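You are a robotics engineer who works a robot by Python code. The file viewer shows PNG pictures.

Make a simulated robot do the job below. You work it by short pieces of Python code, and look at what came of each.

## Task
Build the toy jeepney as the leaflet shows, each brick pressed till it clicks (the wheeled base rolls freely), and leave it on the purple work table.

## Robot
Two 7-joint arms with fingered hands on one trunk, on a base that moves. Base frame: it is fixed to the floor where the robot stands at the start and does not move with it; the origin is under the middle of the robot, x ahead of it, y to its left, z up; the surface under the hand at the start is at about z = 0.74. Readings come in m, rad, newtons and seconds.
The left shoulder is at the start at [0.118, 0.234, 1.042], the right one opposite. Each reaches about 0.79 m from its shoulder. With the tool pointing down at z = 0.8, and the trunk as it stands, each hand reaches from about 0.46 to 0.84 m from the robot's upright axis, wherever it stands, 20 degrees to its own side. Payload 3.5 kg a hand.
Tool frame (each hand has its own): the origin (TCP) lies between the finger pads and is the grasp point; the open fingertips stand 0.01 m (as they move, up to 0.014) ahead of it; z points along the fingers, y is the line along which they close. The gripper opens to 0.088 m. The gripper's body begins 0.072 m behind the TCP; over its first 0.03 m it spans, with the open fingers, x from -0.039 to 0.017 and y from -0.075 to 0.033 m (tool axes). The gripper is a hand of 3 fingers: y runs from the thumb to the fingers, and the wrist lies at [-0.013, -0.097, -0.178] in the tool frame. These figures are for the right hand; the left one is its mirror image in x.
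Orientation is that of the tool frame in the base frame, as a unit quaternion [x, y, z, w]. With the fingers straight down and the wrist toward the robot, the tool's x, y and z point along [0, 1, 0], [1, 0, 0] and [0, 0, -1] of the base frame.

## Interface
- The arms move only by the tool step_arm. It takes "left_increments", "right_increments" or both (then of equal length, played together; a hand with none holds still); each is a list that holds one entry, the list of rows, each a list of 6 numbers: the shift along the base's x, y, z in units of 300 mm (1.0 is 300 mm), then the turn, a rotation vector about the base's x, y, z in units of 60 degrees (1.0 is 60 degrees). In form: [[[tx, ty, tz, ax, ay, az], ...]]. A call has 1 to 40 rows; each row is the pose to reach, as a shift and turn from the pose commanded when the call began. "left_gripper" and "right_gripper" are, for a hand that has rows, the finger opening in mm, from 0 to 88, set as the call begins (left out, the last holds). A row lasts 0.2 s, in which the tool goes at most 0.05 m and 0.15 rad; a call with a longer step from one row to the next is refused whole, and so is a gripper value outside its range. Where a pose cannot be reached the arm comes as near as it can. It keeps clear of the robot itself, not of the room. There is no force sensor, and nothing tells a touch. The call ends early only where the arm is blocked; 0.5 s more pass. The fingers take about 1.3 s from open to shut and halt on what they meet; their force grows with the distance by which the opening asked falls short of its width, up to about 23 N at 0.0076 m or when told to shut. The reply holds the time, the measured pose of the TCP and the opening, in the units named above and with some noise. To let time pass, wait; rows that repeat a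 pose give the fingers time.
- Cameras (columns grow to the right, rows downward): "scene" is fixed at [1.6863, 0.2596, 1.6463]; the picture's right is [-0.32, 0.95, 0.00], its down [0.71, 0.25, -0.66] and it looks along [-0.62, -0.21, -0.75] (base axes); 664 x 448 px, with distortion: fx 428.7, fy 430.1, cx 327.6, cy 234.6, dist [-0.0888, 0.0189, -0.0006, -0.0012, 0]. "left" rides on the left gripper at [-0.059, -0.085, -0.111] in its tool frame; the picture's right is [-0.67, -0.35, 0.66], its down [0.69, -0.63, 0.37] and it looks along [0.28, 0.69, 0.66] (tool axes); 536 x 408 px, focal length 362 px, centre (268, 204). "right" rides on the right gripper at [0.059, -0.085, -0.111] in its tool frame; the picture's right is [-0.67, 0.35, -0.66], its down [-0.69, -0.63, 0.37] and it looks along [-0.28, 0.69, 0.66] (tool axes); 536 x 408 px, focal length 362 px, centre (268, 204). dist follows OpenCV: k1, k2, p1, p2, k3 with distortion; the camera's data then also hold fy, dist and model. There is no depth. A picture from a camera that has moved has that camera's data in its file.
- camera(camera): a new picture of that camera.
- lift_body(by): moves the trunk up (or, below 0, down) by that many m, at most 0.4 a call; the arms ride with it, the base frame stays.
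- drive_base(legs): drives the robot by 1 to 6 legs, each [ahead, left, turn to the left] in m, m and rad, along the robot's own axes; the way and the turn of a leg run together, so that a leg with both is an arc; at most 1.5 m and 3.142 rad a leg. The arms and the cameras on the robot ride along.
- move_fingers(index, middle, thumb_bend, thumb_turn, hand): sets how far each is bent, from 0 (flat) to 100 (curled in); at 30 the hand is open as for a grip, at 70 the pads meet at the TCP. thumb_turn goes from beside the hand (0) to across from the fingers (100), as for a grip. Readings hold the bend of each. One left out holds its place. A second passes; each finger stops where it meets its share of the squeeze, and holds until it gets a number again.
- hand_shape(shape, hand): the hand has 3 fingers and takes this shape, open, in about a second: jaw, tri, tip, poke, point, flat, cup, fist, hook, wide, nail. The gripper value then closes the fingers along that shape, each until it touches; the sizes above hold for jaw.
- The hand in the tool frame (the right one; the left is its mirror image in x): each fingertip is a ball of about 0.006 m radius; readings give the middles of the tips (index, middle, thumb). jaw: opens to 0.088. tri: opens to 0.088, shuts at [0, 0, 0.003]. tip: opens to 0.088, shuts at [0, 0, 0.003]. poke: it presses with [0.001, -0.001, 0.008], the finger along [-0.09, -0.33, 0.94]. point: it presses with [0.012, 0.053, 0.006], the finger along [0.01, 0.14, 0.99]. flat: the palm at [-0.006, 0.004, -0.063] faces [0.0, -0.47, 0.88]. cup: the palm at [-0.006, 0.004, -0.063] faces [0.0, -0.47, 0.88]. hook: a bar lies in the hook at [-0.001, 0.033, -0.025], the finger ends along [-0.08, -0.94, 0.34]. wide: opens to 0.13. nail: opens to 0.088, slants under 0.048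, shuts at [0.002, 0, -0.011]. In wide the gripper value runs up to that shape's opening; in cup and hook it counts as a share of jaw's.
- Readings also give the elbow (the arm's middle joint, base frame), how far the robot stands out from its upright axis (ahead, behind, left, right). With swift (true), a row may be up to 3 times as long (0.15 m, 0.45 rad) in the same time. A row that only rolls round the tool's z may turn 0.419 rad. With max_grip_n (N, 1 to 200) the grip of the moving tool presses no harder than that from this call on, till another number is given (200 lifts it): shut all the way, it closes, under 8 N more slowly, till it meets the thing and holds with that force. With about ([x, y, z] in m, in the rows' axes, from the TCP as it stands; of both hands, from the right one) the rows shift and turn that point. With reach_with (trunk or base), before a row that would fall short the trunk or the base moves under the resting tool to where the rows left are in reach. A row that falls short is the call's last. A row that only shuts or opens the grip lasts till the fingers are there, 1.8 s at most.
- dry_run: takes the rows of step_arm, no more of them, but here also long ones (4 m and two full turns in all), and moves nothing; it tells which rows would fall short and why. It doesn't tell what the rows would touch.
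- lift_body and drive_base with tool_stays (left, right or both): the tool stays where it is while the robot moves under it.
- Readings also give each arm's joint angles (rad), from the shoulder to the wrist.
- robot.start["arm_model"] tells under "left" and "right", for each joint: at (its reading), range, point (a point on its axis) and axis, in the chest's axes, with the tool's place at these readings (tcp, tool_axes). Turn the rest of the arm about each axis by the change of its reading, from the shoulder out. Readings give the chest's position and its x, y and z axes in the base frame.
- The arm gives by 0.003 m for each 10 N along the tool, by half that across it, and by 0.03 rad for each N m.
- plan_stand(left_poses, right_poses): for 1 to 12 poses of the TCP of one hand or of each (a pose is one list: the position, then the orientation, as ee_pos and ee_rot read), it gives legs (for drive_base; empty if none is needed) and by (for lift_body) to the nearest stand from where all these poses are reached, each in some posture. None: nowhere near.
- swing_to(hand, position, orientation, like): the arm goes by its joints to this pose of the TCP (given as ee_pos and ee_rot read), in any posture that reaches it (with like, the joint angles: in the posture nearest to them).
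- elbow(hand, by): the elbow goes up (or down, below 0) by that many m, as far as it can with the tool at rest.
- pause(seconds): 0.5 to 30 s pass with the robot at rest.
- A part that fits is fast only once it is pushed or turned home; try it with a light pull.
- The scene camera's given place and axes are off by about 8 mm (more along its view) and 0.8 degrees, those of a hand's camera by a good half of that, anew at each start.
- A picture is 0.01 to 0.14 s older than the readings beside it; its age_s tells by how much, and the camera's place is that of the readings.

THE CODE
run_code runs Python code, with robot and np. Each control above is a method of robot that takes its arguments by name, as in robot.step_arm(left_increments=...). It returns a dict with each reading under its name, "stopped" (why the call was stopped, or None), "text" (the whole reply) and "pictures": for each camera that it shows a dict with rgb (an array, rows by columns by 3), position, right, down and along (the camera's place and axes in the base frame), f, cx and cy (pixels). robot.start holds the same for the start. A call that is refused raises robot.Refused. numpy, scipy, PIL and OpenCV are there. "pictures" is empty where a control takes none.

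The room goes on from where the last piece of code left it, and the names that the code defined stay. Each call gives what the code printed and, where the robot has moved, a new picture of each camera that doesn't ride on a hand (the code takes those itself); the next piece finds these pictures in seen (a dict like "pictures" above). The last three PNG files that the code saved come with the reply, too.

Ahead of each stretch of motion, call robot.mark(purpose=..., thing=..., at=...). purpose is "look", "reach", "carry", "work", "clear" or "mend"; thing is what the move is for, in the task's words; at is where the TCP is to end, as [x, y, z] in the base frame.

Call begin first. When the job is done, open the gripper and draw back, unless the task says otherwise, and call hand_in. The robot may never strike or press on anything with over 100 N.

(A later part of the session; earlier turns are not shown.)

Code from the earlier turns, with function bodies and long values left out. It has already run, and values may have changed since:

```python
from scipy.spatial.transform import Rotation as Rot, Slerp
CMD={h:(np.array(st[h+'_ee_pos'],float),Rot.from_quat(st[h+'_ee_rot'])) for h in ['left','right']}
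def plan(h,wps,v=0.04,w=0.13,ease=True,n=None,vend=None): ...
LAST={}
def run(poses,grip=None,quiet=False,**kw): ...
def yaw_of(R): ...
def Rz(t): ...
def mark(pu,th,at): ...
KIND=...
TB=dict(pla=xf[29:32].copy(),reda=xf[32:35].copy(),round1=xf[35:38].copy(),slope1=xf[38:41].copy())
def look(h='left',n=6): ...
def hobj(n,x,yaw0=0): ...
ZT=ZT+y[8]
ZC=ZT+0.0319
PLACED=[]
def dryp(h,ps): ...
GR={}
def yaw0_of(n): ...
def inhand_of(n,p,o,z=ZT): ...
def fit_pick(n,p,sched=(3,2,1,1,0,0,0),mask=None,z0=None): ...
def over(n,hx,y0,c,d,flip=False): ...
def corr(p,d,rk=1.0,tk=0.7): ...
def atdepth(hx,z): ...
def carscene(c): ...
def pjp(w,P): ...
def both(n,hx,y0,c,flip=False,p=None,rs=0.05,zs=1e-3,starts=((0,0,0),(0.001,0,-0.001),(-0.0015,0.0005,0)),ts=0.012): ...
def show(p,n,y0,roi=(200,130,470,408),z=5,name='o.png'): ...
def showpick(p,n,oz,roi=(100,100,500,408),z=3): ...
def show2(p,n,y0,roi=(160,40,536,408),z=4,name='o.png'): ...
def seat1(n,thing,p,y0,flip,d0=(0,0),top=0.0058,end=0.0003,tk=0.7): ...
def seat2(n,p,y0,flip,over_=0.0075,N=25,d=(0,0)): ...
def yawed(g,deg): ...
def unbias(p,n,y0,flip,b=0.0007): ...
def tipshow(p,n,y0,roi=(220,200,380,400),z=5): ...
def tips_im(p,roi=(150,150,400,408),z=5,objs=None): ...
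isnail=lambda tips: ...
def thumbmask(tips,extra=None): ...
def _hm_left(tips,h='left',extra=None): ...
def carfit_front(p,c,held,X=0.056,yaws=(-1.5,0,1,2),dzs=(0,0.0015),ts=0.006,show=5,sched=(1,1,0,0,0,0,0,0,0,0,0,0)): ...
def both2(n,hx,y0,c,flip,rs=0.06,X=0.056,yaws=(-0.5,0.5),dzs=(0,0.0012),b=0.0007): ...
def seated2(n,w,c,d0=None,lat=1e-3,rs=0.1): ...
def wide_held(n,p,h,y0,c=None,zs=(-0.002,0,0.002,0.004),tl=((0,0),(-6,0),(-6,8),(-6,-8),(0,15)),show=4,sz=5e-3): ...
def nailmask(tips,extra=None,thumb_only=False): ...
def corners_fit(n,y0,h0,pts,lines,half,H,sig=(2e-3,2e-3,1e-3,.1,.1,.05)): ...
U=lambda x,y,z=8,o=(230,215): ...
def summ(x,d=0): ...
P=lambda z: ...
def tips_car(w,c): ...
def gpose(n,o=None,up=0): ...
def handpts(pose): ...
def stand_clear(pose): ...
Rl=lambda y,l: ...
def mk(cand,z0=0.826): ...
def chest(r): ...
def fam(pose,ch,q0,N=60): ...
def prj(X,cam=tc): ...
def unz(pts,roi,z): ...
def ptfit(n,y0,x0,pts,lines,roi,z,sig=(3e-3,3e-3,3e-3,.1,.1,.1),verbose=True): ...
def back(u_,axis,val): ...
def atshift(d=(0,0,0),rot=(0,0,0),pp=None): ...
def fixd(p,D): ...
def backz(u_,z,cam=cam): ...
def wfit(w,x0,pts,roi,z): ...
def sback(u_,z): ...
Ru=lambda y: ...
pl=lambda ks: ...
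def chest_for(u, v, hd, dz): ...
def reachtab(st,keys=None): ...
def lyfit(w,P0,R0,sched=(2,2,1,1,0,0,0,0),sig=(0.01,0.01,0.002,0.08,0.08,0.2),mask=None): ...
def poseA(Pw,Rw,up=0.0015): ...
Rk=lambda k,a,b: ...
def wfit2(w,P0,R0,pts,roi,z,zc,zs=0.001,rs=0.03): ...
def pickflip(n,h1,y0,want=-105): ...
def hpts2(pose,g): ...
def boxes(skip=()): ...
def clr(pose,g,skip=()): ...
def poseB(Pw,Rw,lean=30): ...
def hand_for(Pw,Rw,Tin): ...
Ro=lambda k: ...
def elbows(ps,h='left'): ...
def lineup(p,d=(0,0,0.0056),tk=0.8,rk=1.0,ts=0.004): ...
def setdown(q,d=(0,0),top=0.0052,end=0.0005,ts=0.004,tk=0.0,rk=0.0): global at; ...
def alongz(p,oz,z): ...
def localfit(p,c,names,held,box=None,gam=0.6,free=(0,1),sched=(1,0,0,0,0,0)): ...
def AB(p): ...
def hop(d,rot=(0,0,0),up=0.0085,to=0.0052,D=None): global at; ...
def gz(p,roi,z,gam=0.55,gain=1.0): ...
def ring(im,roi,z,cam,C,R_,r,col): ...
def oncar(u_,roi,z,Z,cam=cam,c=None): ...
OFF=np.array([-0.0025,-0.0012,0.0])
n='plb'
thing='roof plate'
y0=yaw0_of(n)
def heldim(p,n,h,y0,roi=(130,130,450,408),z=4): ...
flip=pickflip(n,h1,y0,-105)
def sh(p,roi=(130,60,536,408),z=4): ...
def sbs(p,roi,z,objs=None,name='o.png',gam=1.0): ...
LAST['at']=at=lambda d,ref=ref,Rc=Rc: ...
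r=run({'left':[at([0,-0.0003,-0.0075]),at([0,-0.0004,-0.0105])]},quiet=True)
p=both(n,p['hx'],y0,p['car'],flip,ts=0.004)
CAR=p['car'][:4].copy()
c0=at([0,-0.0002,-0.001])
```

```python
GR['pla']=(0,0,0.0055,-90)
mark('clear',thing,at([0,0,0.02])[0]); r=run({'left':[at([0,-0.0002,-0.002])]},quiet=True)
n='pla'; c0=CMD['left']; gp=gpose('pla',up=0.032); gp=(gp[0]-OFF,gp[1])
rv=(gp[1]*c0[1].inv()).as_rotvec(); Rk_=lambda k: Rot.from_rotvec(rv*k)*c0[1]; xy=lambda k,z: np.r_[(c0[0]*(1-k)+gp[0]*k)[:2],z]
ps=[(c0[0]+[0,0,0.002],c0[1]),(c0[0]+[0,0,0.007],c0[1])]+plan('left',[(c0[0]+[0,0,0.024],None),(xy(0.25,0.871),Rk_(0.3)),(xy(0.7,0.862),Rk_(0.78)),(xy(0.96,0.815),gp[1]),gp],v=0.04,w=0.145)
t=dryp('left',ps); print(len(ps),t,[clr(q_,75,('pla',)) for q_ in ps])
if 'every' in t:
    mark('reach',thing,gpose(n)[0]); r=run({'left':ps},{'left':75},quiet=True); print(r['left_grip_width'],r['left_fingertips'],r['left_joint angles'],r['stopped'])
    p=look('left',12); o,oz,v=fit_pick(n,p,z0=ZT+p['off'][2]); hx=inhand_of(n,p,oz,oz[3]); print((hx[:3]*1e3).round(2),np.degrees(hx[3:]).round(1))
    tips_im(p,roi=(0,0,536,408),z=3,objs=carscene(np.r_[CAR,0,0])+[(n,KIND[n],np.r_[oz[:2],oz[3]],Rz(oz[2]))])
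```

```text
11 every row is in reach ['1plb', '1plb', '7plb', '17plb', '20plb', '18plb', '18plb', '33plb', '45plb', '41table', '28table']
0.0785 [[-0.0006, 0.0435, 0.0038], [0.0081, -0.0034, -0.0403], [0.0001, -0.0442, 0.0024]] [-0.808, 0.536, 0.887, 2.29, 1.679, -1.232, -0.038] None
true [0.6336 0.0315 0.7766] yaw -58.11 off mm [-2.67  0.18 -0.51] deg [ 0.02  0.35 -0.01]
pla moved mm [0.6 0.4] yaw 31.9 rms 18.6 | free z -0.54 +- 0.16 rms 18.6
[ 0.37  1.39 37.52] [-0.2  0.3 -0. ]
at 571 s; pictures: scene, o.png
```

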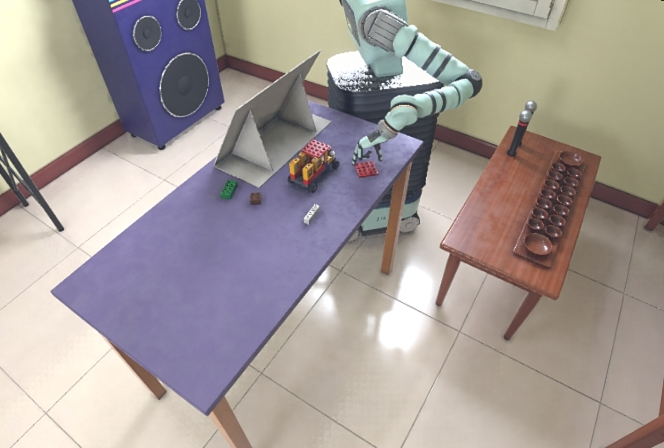

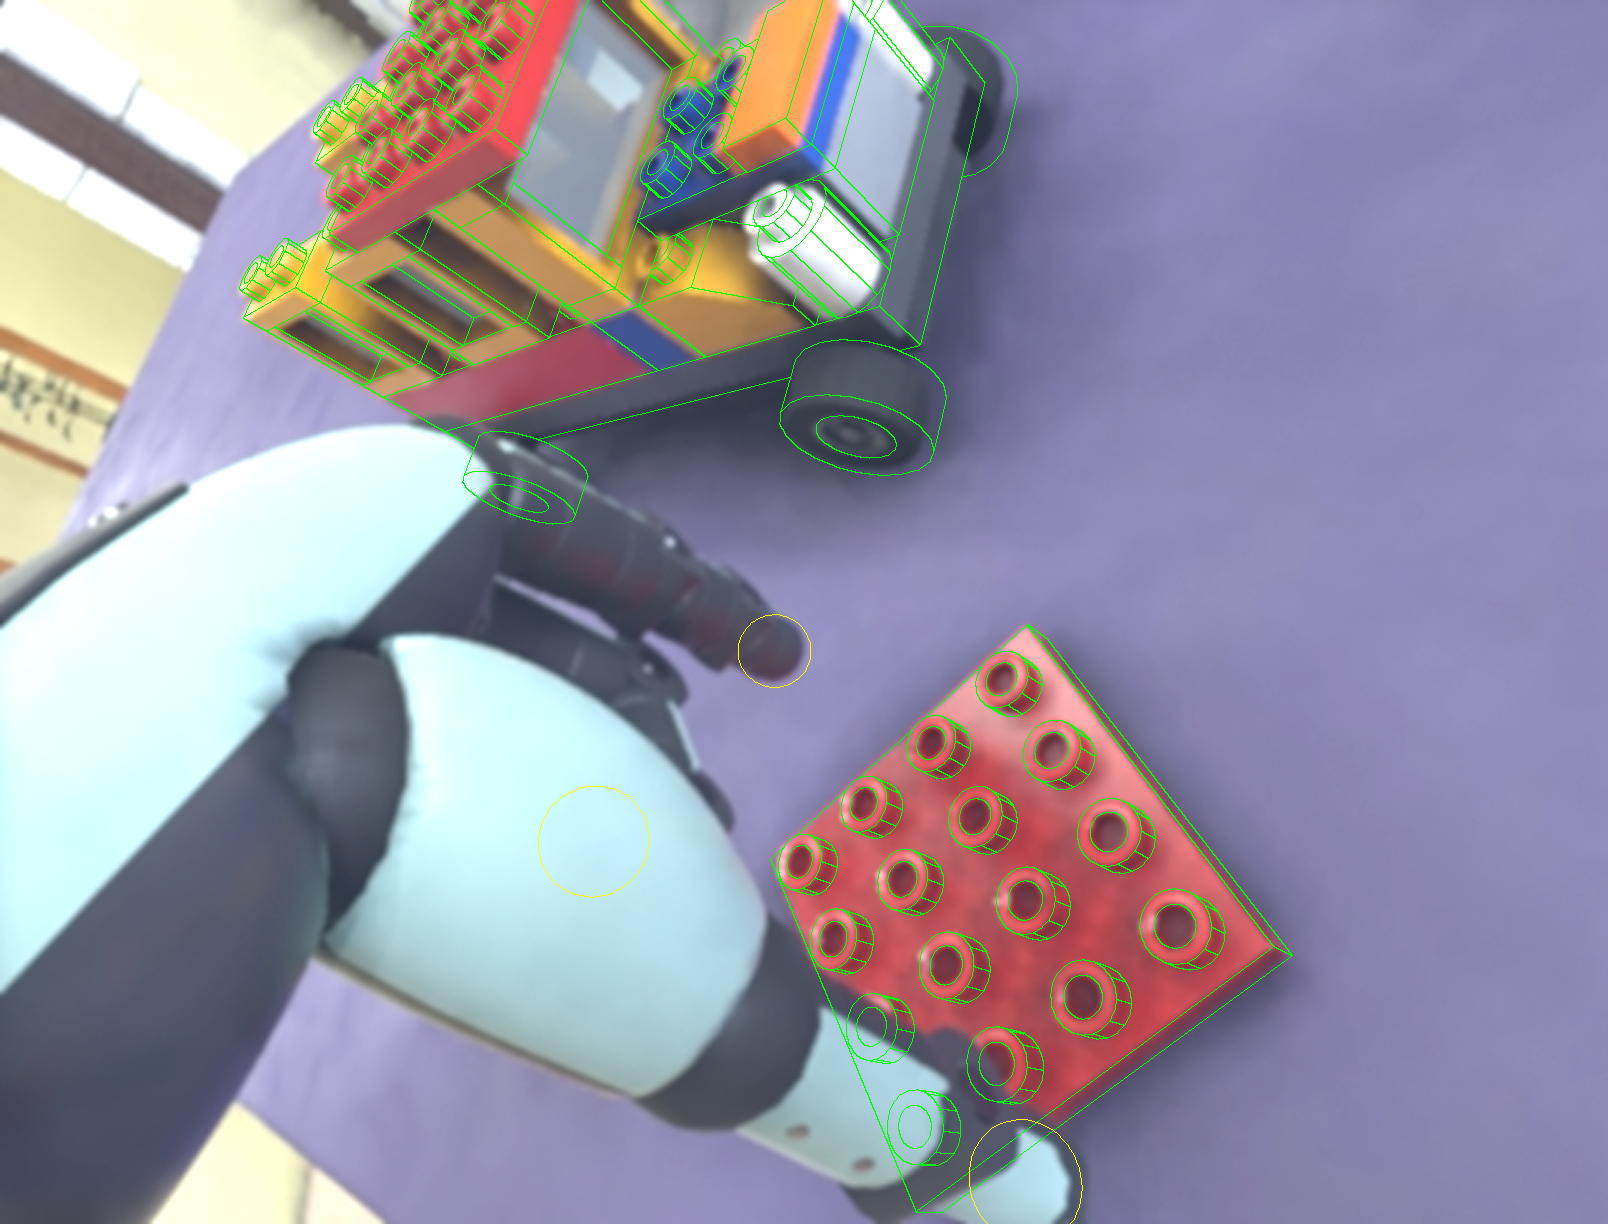

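```python
oS,objs=seated2('plb',p,CAR); sbs(p,(70,0,230,150),5,objs=carscene(oS[:6]),gam=0.8); pside=p
```

```text
car [ 711.44 -122.16  770.7 ] [166.36   0.51  -0.39] plb [-1.17  0.84 -0.38] [-0.4 -0.2 -0.3] rms 17.2
at 571 s; pictures: o.png
```

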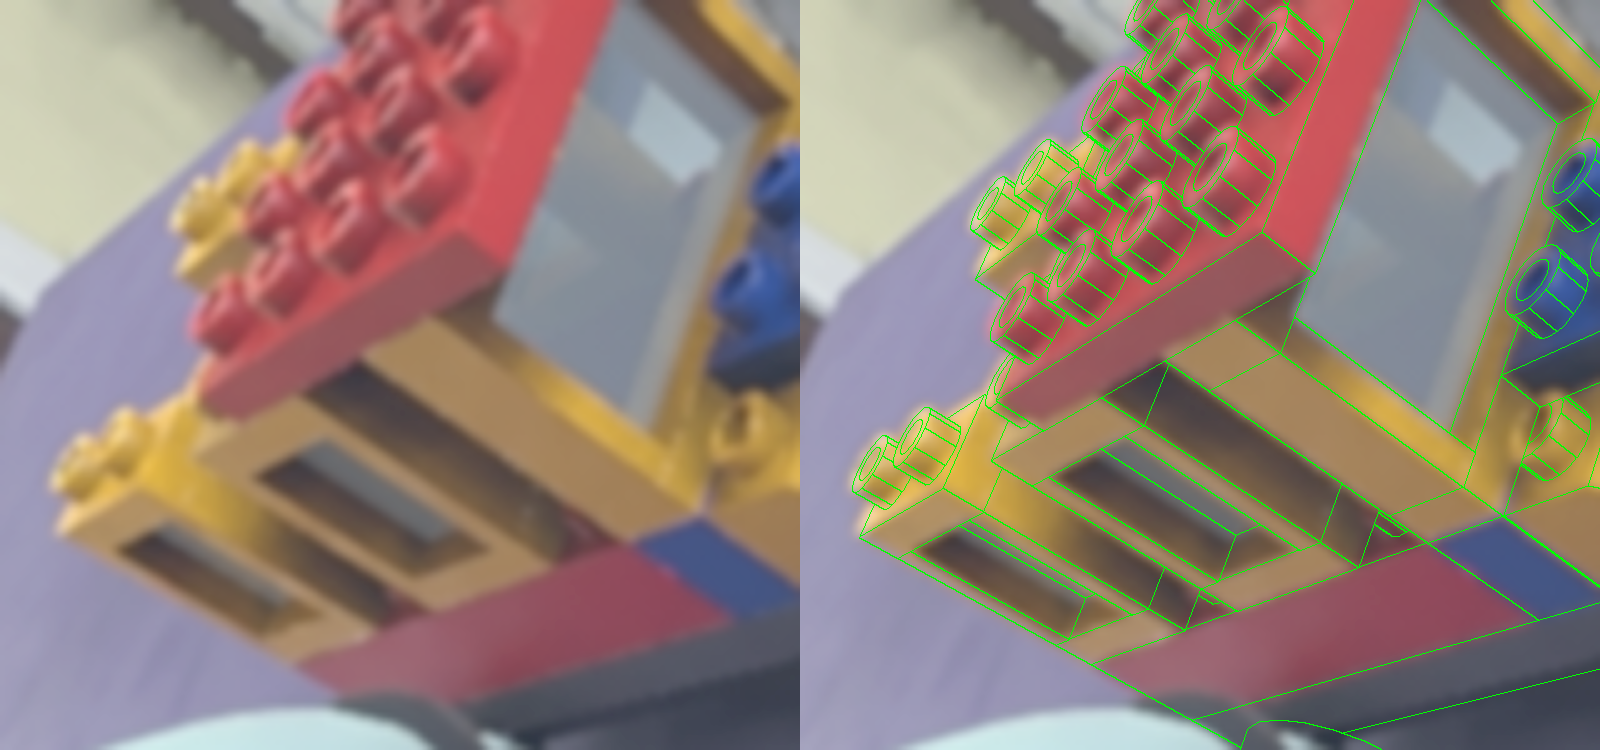

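```python
TB[n]=oz[:3].copy(); c0=CMD['left']; sh_=p['R'].apply([hx[0]-0.0003,hx[1],0]); sh_[2]=0; B=c0[0]+sh_
r=run({'left':[(B+[0,0,z],c0[1]) for z in (-0.012,-0.024,-0.0305)]},quiet=True); print(r['left_grip_width'],r['left_fingertips'],r['stopped'])
p=look('left',12); o,oz,v=fit_pick(n,p,z0=ZT+p['off'][2]-0.001); hx=inhand_of(n,p,oz,oz[3]); print((hx[:3]*1e3).round(2),np.degrees(hx[3:]).round(1))
tips_im(p,roi=(130,130,450,408),z=3,objs=[(n,KIND[n],np.r_[oz[:2],oz[3]],Rz(oz[2]))])
```

```text
0.0783 [[-0.0006, 0.0435, 0.0038], [0.0081, -0.0034, -0.0403], [0.0004, -0.0455, 0.0029]] None
true [0.6356 0.0302 0.7486] yaw -58.18 off mm [-1.5  -0.07  1.95] deg [ 0.04  0.18 -0.08]
pla moved mm [1.7 0.6] yaw 31.8 rms 23.9 | free z 0.97 +- 0.19 rms 23.9
[ 1.04 -0.58  7.98] [-0.1  0.1  0.1]
at 572 s; pictures: scene, o.png
```

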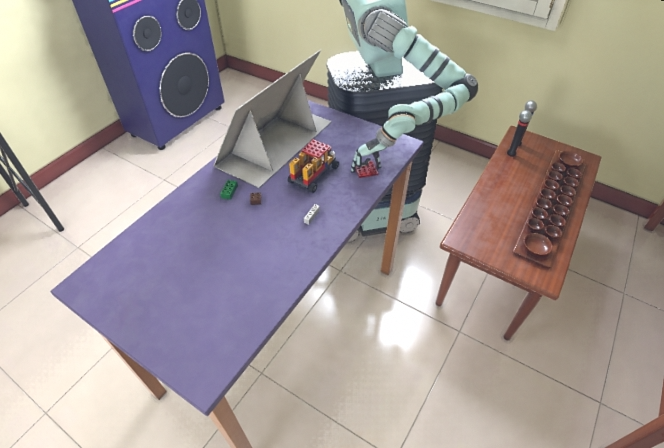

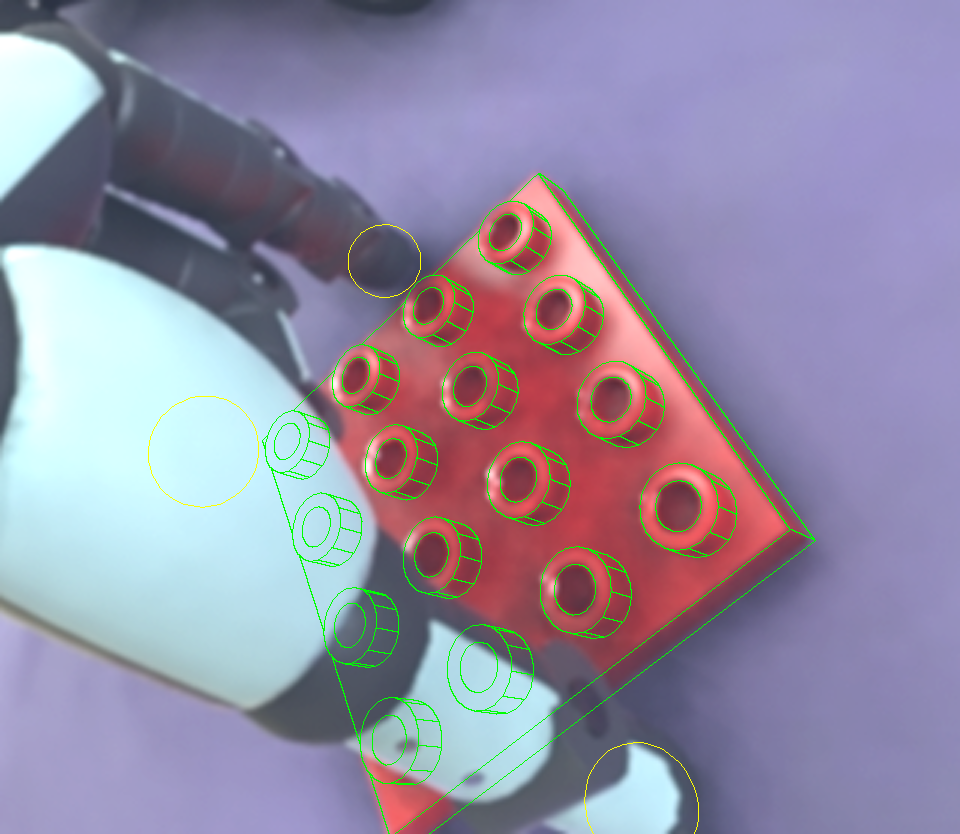

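```python
c0=CMD['left']; sh_=p['R'].apply([0.0006,0,0]); sh_[2]=0; B=c0[0]+sh_
r=run({'left':[(B,c0[1])]*2},{'left':0},quiet=True,max_grip_n=5); print(r['left_grip_width'],r['left_fingertips'],r['clock'])
p=look('left',12); y0=yaw0_of(n)
h1=wide_held(n,p,np.r_[0.0005,0.001,0.003,0,0,0],y0,zs=(-0.002,0.001,0.004),tl=((-4,0),(0,0),(4,0)))
heldim(p,n,h1,y0,z=3)
```

```text
0.0739 [[-0.0004, 0.0392, 0.0034], [0.0082, -0.0032, -0.0462], [-0.0002, -0.0386, 0.0036]] 572.7
true [0.6354 0.0296 0.7493] yaw -58.02 off mm [-2.17 -0.98  2.69] deg [-0.04  0.07  0.08]
21.4 [1.22 0.63 9.59] [-0.3  0.   0.3]
21.5 [1.36 0.83 9.83] [-0.4  0.1  0.3]
23.6 [ 4.69  5.51 15.64] [-3.   1.4  0.5]
24.9 [2.45 3.54 6.51] [ 2.7 -0.1 -0.4]
at 573 s; pictures: scene, o.png
```

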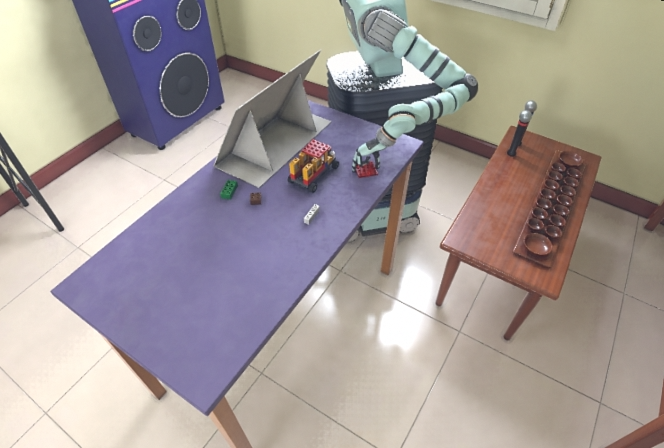

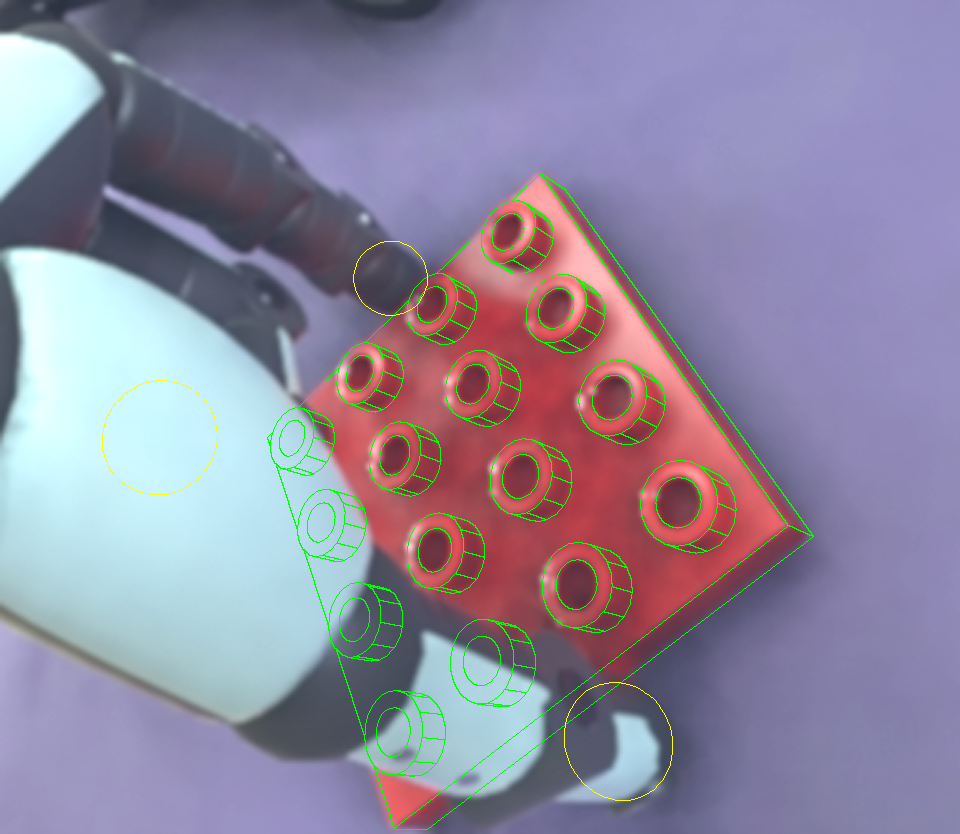

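```python
c0=CMD['left']; mark('carry',thing,c0[0]+[0,0,0.013])
r=run({'left':[(c0[0]+[0,0,z],c0[1]) for z in (0.0015,0.0022,0.0025,0.005,0.009,0.013)]},quiet=True); print(r['left_grip_width'],r['left_fingertips'],r['left_bend'],r['stopped'],r['clock'])
p=look('left',12)
h1=wide_held(n,p,np.r_[0.0008,0.0005,0.009,0,0,0],y0,zs=(-0.003,0,0.004,0.009),tl=((0,0),(0,-5),(3,3)))
heldim(p,n,h1,y0,z=3)
```

```text
0.0716 [[0.0006, 0.0369, 0.0039], [0.0083, -0.0011, -0.047], [0.0002, -0.0374, 0.0025]] [41.0, 99.0, 39.0, 100.0] None 574.4
true [0.6336 0.0298 0.7589] yaw -58.00 off mm [-4.03 -0.74 -0.7 ] deg [0.07 0.26 0.1 ]
20.1 [1.31 1.63 9.85] [-0.8 -1.1  0.1]
20.1 [1.34 1.61 9.83] [-0.8 -1.   0. ]
20.1 [1.36 1.69 9.93] [-0.9 -1.1  0.1]
20.1 [1.36 1.73 9.97] [-0.9 -1.1  0.1]
at 574 s; pictures: scene, o.png
```

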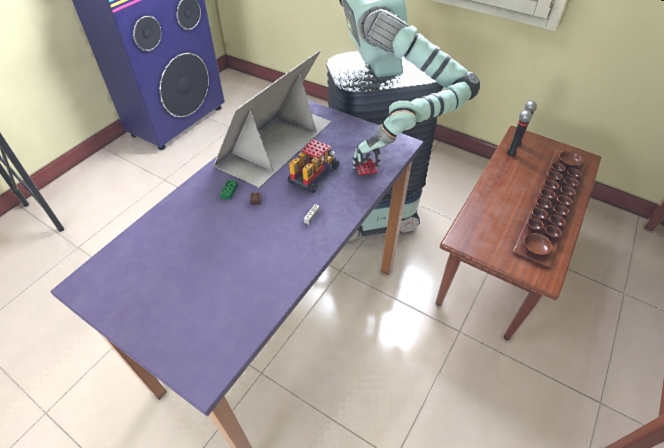

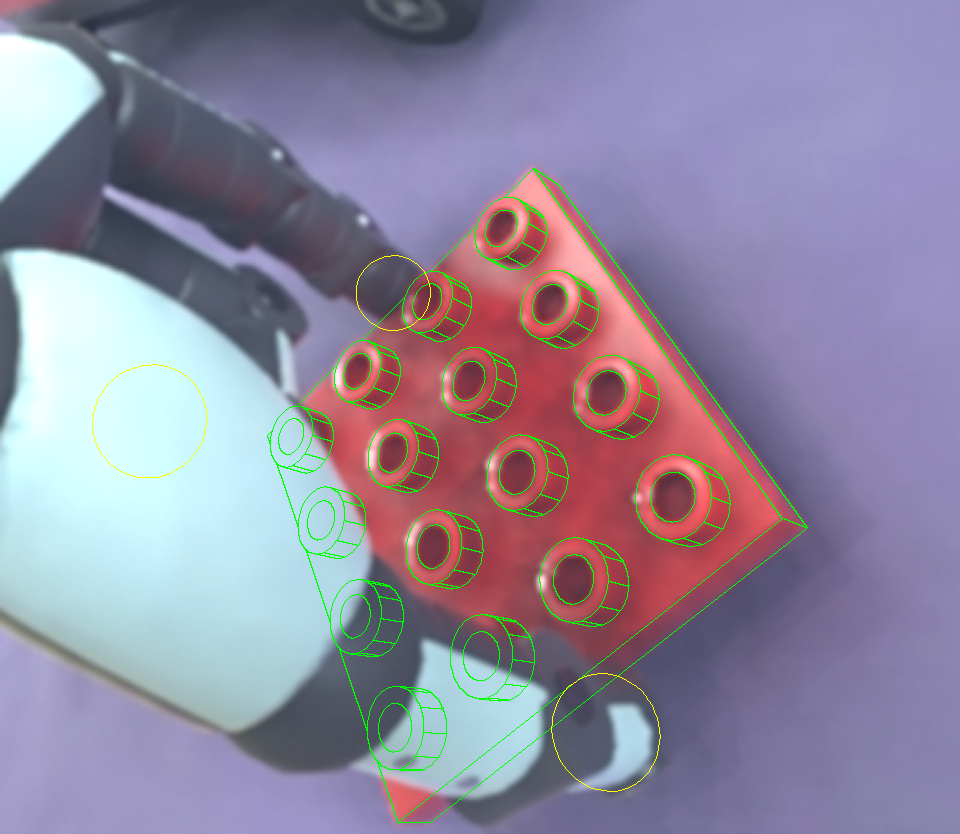

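```python
pA=p; r=robot.pause(seconds=3); LAST['r']=r; print(r['left_grip_width'],r['left_fingertips'],r['left_bend'],r['clock'])
p=look('left',12)
h2=wide_held(n,p,h1,y0,zs=(-0.001,0.001,0.004),tl=((-1,-1),(0,-6),(3,3)))
print(np.abs(p['rgb'].astype(float)-pA['rgb'])[180:390,230:400].mean())
heldim(p,n,h1,y0,z=3)
```

```text
0.0716 [[0.0006, 0.0369, 0.0039], [0.0083, -0.0011, -0.047], [0.0002, -0.0374, 0.0025]] [41.0, 99.0, 39.0, 100.0] 577.4
true [0.6336 0.0298 0.7588] yaw -58.01 off mm [-3.95 -0.78 -0.8 ] deg [0.05 0.27 0.09]
20.3 [1.36 1.64 9.85] [-0.8 -0.9  0. ]
20.3 [1.35 1.63 9.87] [-0.8 -1.   0. ]
20.3 [1.35 1.69 9.92] [-0.9 -1.1  0.1]
20.3 [1.37 1.64 9.87] [-0.8 -0.9  0. ]
0.8651353874883286
at 577 s; pictures: scene, o.png
```

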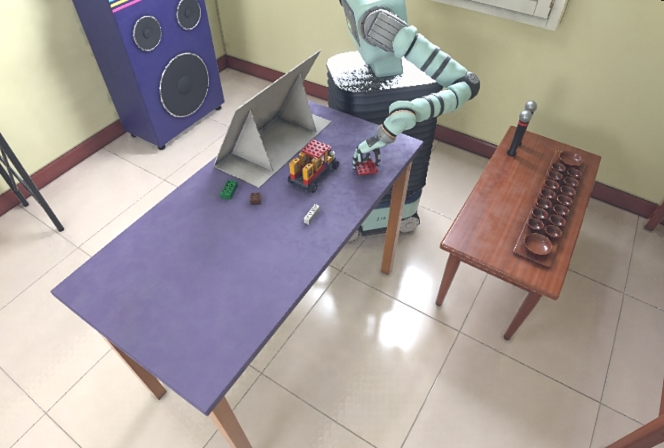

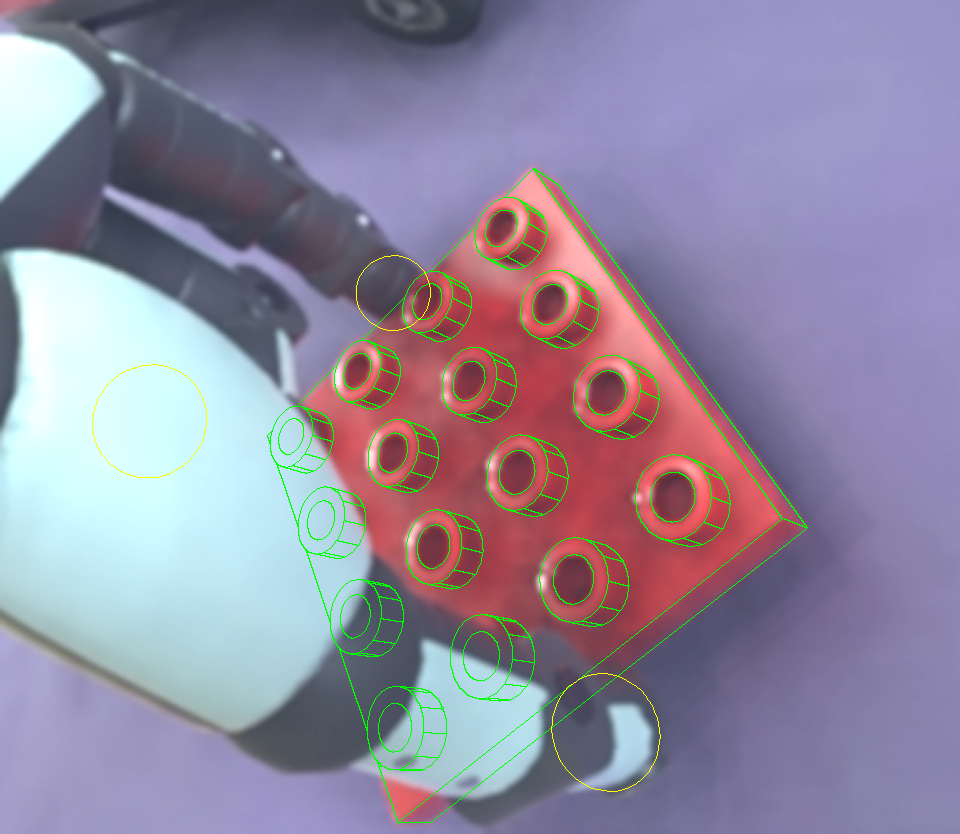

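```python
h1=atdepth(h2,0.0094); flip=pickflip(n,h1,y0,-105); print(flip,y0)
c0=CMD['left']; g=over(n,h1,y0,CAR,(-0.001,0,0.012),flip); g=(g[0]-OFF,g[1]); print(g[0],yaw_of(g[1]),np.degrees((g[1]*c0[1].inv()).as_rotvec()))
rv=(g[1]*c0[1].inv()).as_rotvec(); Rk_=lambda k: Rot.from_rotvec(rv*k)*c0[1]; xy=lambda k,z: np.r_[(c0[0]*(1-k)+g[0]*k)[:2],z]
ps=plan('left',[(xy(0,0.783),None),(xy(0.07,0.825),Rk_(0.22)),(xy(0.27,0.860),Rk_(0.5)),(xy(0.6,0.871),Rk_(0.82)),(xy(0.92,0.866),g[1]),g],v=0.027,w=0.11)
t=dryp('left',ps); print(len(ps),t)
Rc=Rz(CAR[3])
for q_ in ps:
    o_=hobj(n,h1,y0); C_=np.array([[a,b,0] for a in(-.032,.032) for b in(-.032,.032)])@o_[3].T+o_[2]; W_=(q_[0]+OFF+q_[1].apply(C_)-CAR[:3])@Rc
    print((W_.min(0)*1e3).round(0),(W_.max(0)*1e3).round(0),clr(q_,64,('pla',)))
```

```text
True -0.0
[ 0.7577 -0.1293  0.8505] -103.39226736717997 [  0.9762  -0.8096 -45.2973]
12 every row is in reach
[  59. -174.   -9.] [150. -83.  -7.] 23table
[  57. -172.   17.] [148. -82.  19.] 49table
[  50. -165.   41.] [139. -76.  43.] 45plb
[  39. -154.   61.] [127. -67.  63.] 37plb
[  25. -139.   77.] [109. -55.  78.] 28plb
[   8. -121.   84.] [ 88. -41.  85.] 19plb
[ -10. -103.   89.] [ 66. -26.  89.] 20plb
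[-28. -83.  90.] [ 44. -12.  90.] 21plb
[-46. -65.  89.] [22.  3. 89.] 20plb
[-65. -47.  86.] [ 0. 18. 86.] 19plb
[-77. -36.  77.] [-13.  28.  77.] 14w2
[-81. -32.  70.] [-17.  32.  70.] 7w2
at 577 s; pictures: scene
```

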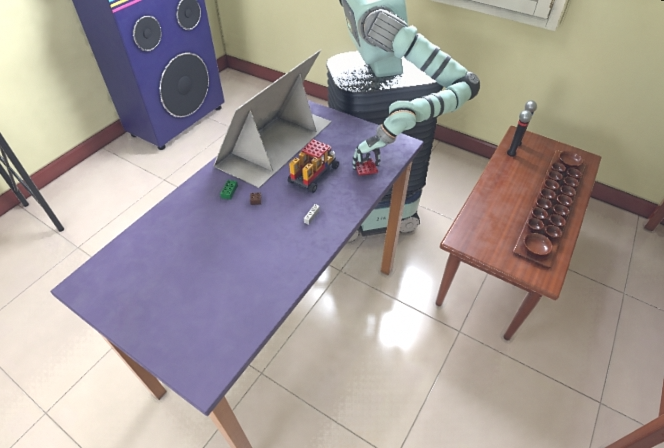

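```python
mark('carry',thing,g[0]); r=run({'left':ps},quiet=True); print(r['left_grip_width'],r['left_fingertips'],r['left_joint angles'],r['stopped'])
p=both(n,h2,y0,CAR,flip,ts=0.004); sh(p)
```

```text
0.0716 [[0.0002, 0.0361, 0.0044], [0.0083, -0.0011, -0.047], [0.0002, -0.0374, 0.0025]] [-0.323, 1.408, 0.557, 1.658, 2.36, -1.396, -0.565] None
true [ 0.7546 -0.131   0.85  ] yaw -103.58 off mm [-3.08 -1.71 -0.56] deg [ 0.24  0.19 -0.18]
  car [ 708.02 -122.21  771.55] [166.4    0.09  -0.21] rms 17.0
  car [ 708.03 -122.2   771.56] [166.4    0.08  -0.2 ] rms 17.0
  car [ 708.03 -122.2   771.55] [166.4    0.08  -0.2 ] rms 17.0
held pla [ 1.34  1.8  10.58] deg [-0.9 -2.2 -0. ] sd [0.08 0.14 0.17] [0.2 0.2 0.1] rms 19.0
off seat (car axes) mm [-0.6  -0.69 10.38] deg [-0.2 -1.3  0.1]
at 580 s; pictures: scene, o.png
```

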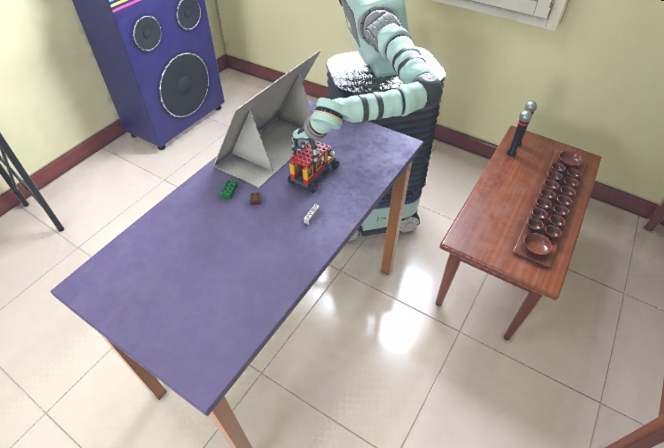

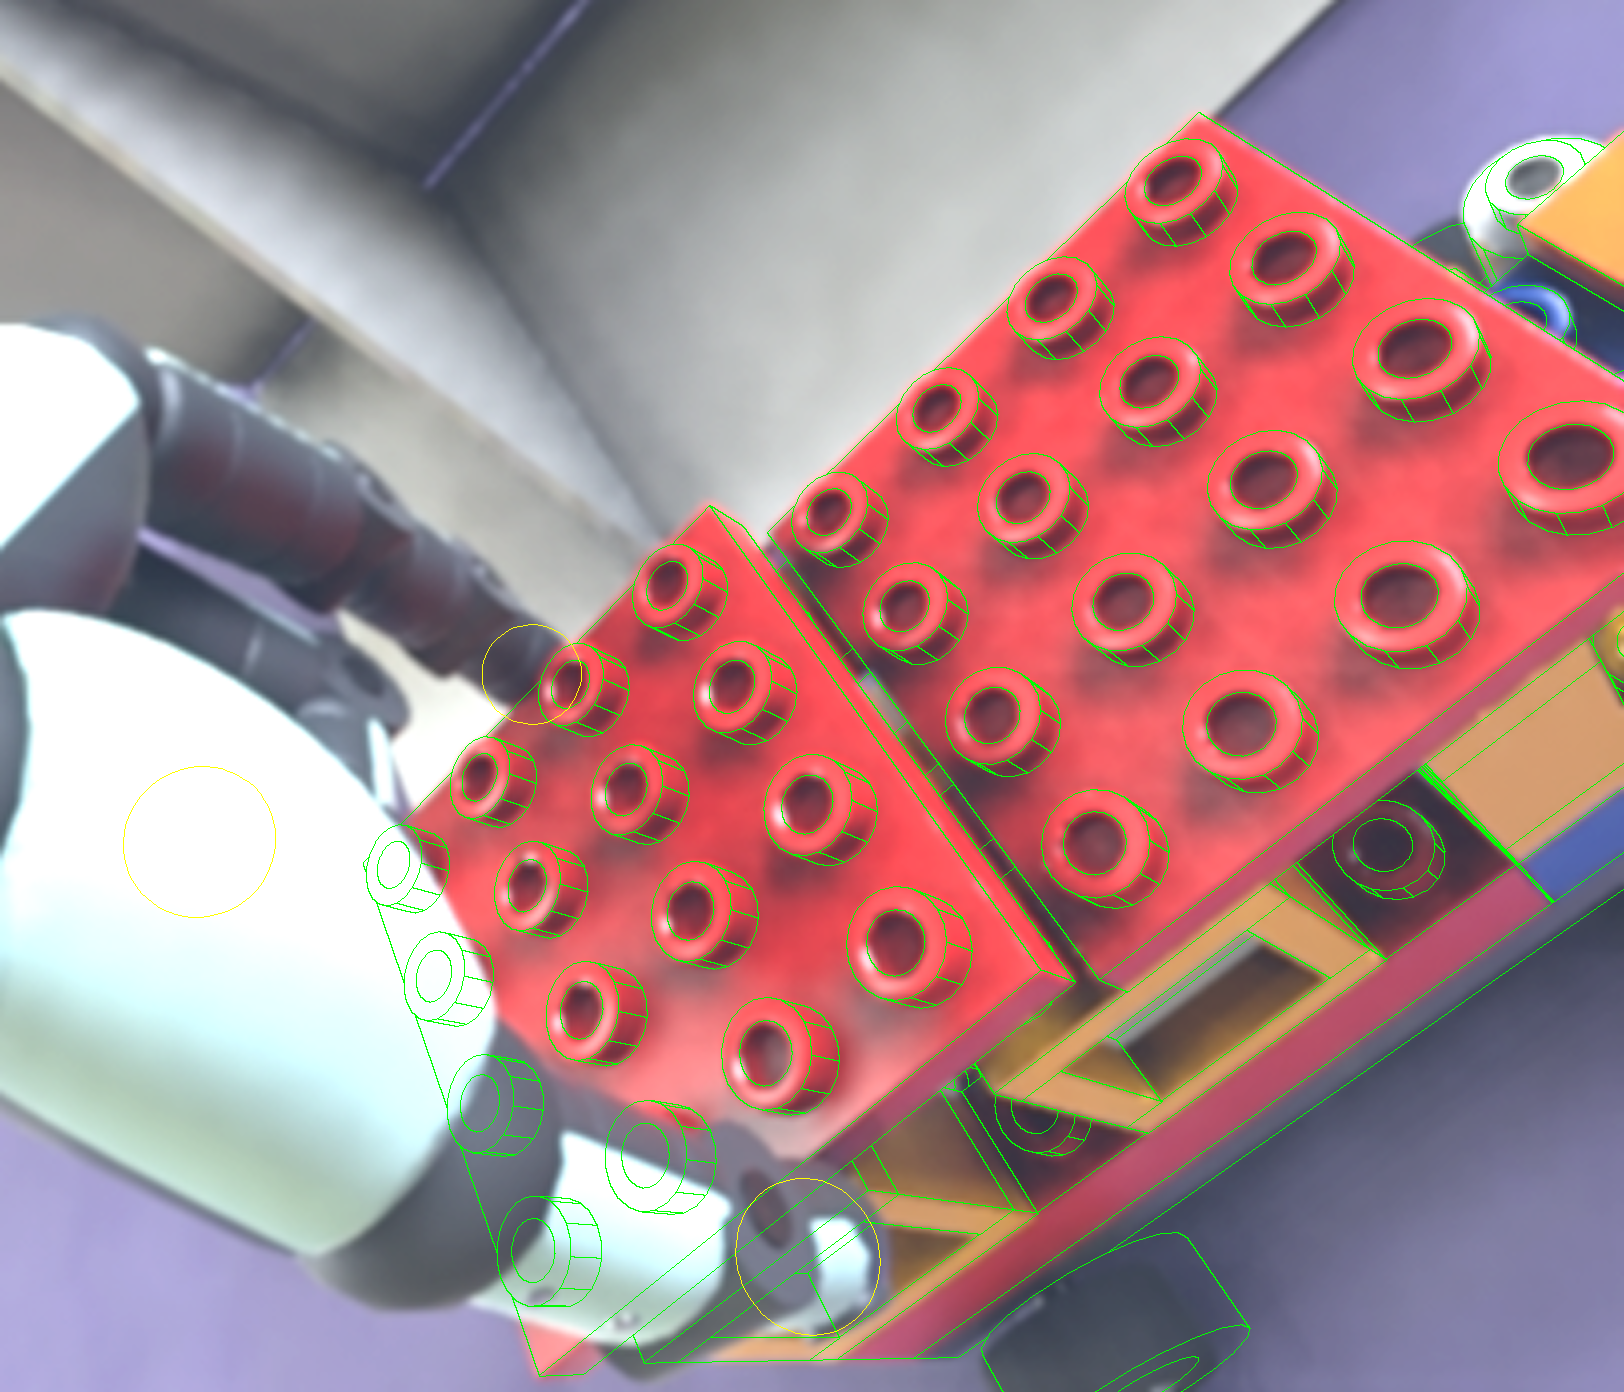

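```python
w2_=corr(p,(-0.0003,0.0002,0.0056),tk=0.6,rk=1.0); c0=CMD['left']
mark('carry',thing,w2_[0]); r=run({'left':[(w2_[0]+[0,0,0.002],w2_[1]),w2_]},quiet=True); print(r['left_grip_width'],r['left_fingertips'],r['stopped'])
p=both(n,p['hx'],y0,p['car'],flip,ts=0.004,starts=((0,0,0),)); x=localfit(p,p['car'],['plb'],(n,p['hx'],y0)); sbs(p,(300,170,440,350),5,gam=0.9)
```

```text
0.0716 [[0.0002, 0.0361, 0.0044], [0.0083, -0.0011, -0.047], [0.0002, -0.0374, 0.0025]] None
true [ 0.7564 -0.1327  0.8451] yaw -103.52 off mm [-0.72 -2.64 -0.6 ] deg [-0.13  0.01 -0.08]
  car [ 710.36 -121.49  771.78] [166.33  -0.08  -0.23] rms 15.9
held pla [ 1.32  1.8  10.58] deg [-0.9 -2.2 -0. ] sd [0.1  0.15 0.18] [0.2 0.2 0.1] rms 18.9
off seat (car axes) mm [-0.75  1.61  5.37] deg [ 0.4 -0.2  0.1]
['plb'] [-0.   -0.02] sd [0.02 0.02] rms 13.8 px 31433
at 581 s; pictures: scene, o.png
```

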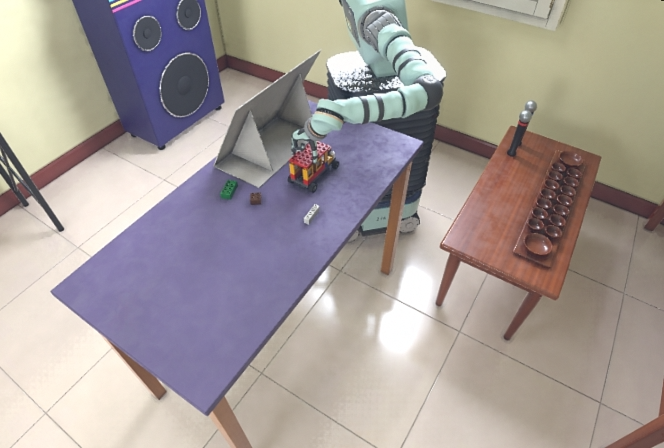

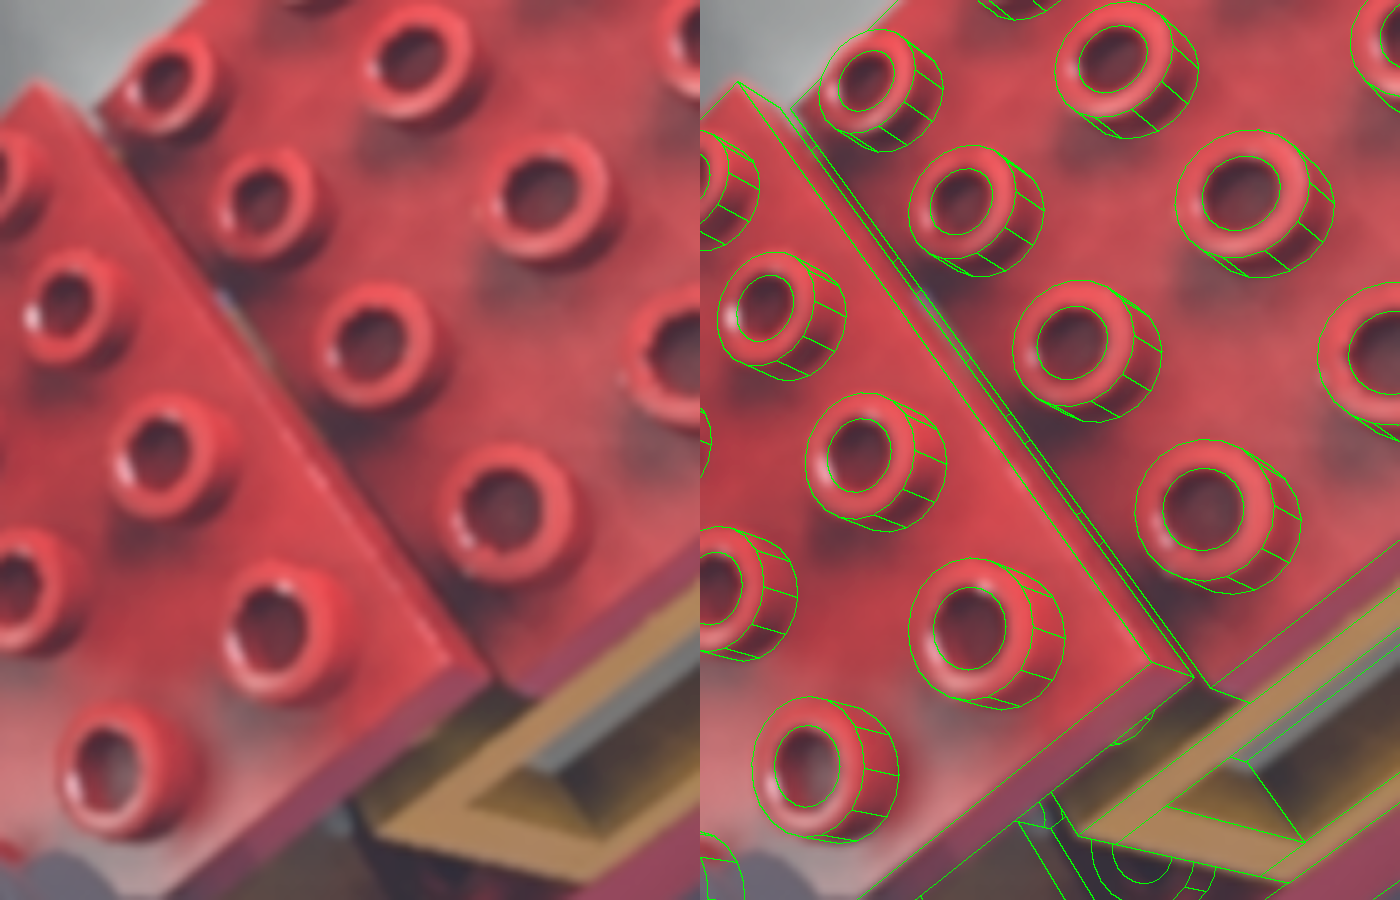

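```python
w2_=corr(p,(-0.0003,0.0004,0.0052),tk=0.0,rk=0.0); r=run({'left':[w2_]},quiet=True); print(r['left_grip_width'],r['left_fingertips'],r['stopped'])
p=both(n,p['hx'],y0,p['car'],flip,ts=0.004,starts=((0,0,0),)); sbs(p,(300,170,440,350),5,gam=0.9)
```

```text
0.0716 [[0.0002, 0.0361, 0.0044], [0.0083, -0.0011, -0.047], [0.0002, -0.0374, 0.0025]] None
true [ 0.7551 -0.1306  0.8454] yaw -103.46 off mm [-1.83 -1.8  -0.14] deg [-0.09 -0.06 -0.02]
  car [ 710.2  -121.27  771.54] [166.41  -0.17  -0.2 ] rms 15.8
held pla [ 1.31  1.79 10.56] deg [-0.9 -2.2 -0. ] sd [0.1  0.15 0.2 ] [0.2 0.3 0.1] rms 18.8
off seat (car axes) mm [ 0.74 -0.03  5.89] deg [ 0.4 -0.2  0.2]
at 581 s; pictures: scene, o.png
```

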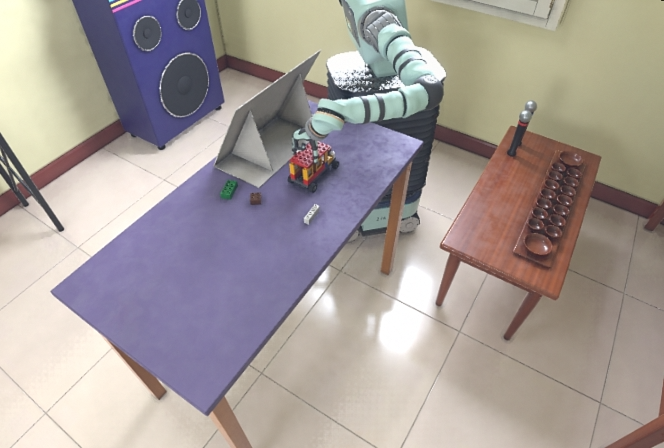

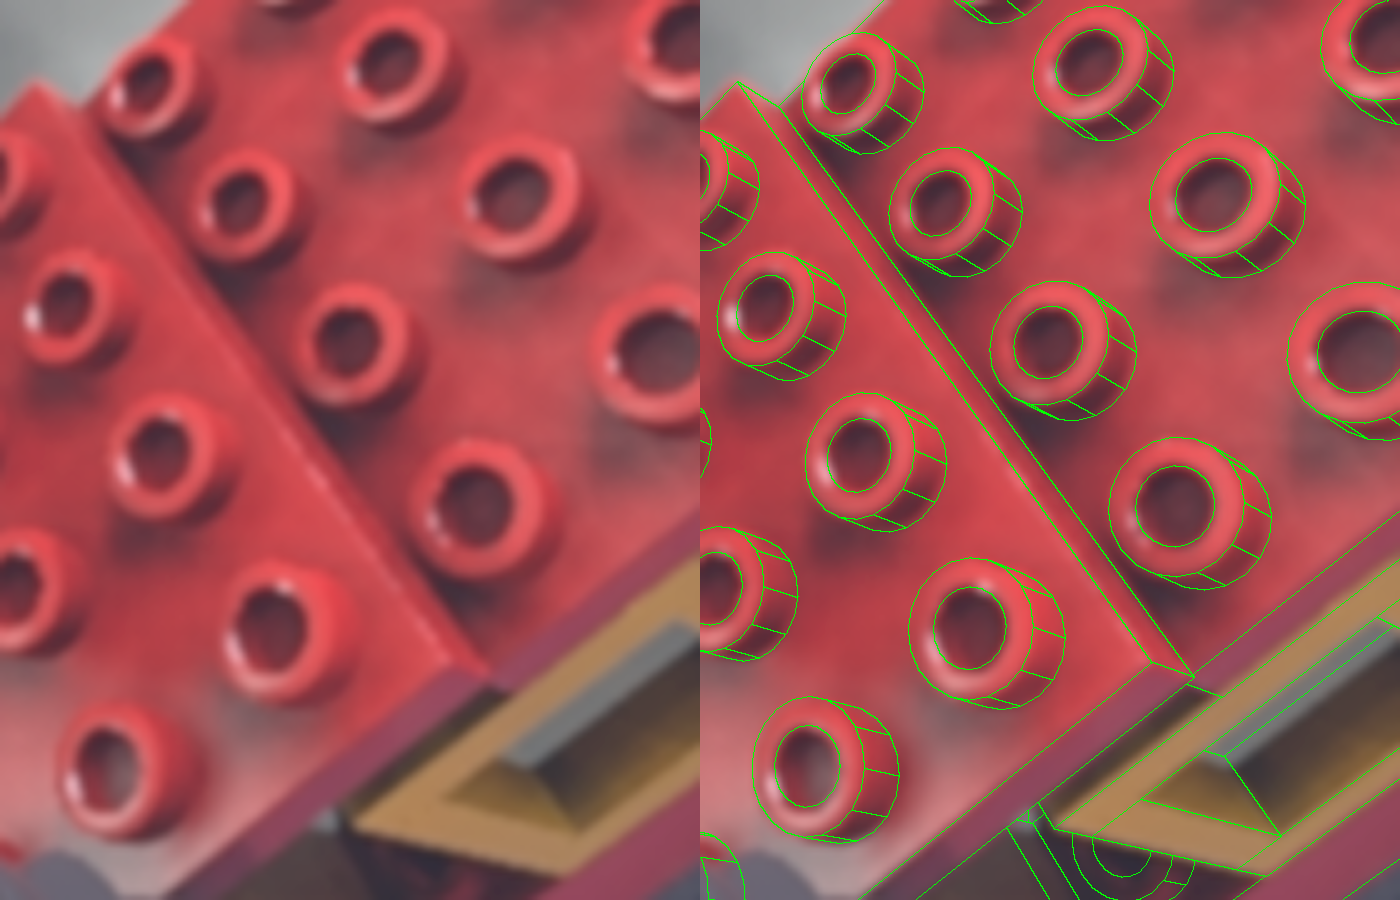

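```python
a_=corr(p,(-0.0003,0.00025,0.0059),tk=0.0,rk=0.5); r=run({'left':[a_,(a_[0]+[0,0,-0.0014],a_[1])]},quiet=True); print(r['left_grip_width'],r['left_fingertips'],r['stopped'])
p=both(n,p['hx'],y0,p['car'],flip,ts=0.004,starts=((0,0,0),)); sbs(p,(300,170,440,350),5,gam=0.9)
```

```text
0.0716 [[0.0002, 0.0361, 0.0044], [0.0083, -0.0011, -0.047], [0.0002, -0.0374, 0.0025]] None
true [ 0.7548 -0.1313  0.8444] yaw -103.45 off mm [-3.06 -2.03  0.2 ] deg [-0.12  0.21  0.08]
  car [ 708.31 -121.75  772.09] [166.43  -0.05  -0.36] rms 15.9
held pla [0.66 0.99 9.56] deg [-0.3 -2.5 -0.1] sd [0.11 0.17 0.21] [0.2 0.2 0.1] rms 19.1
off seat (car axes) mm [ 0.01 -0.77  5.42] deg [-0.2 -0.6  0.2]
at 582 s; pictures: scene, o.png
```

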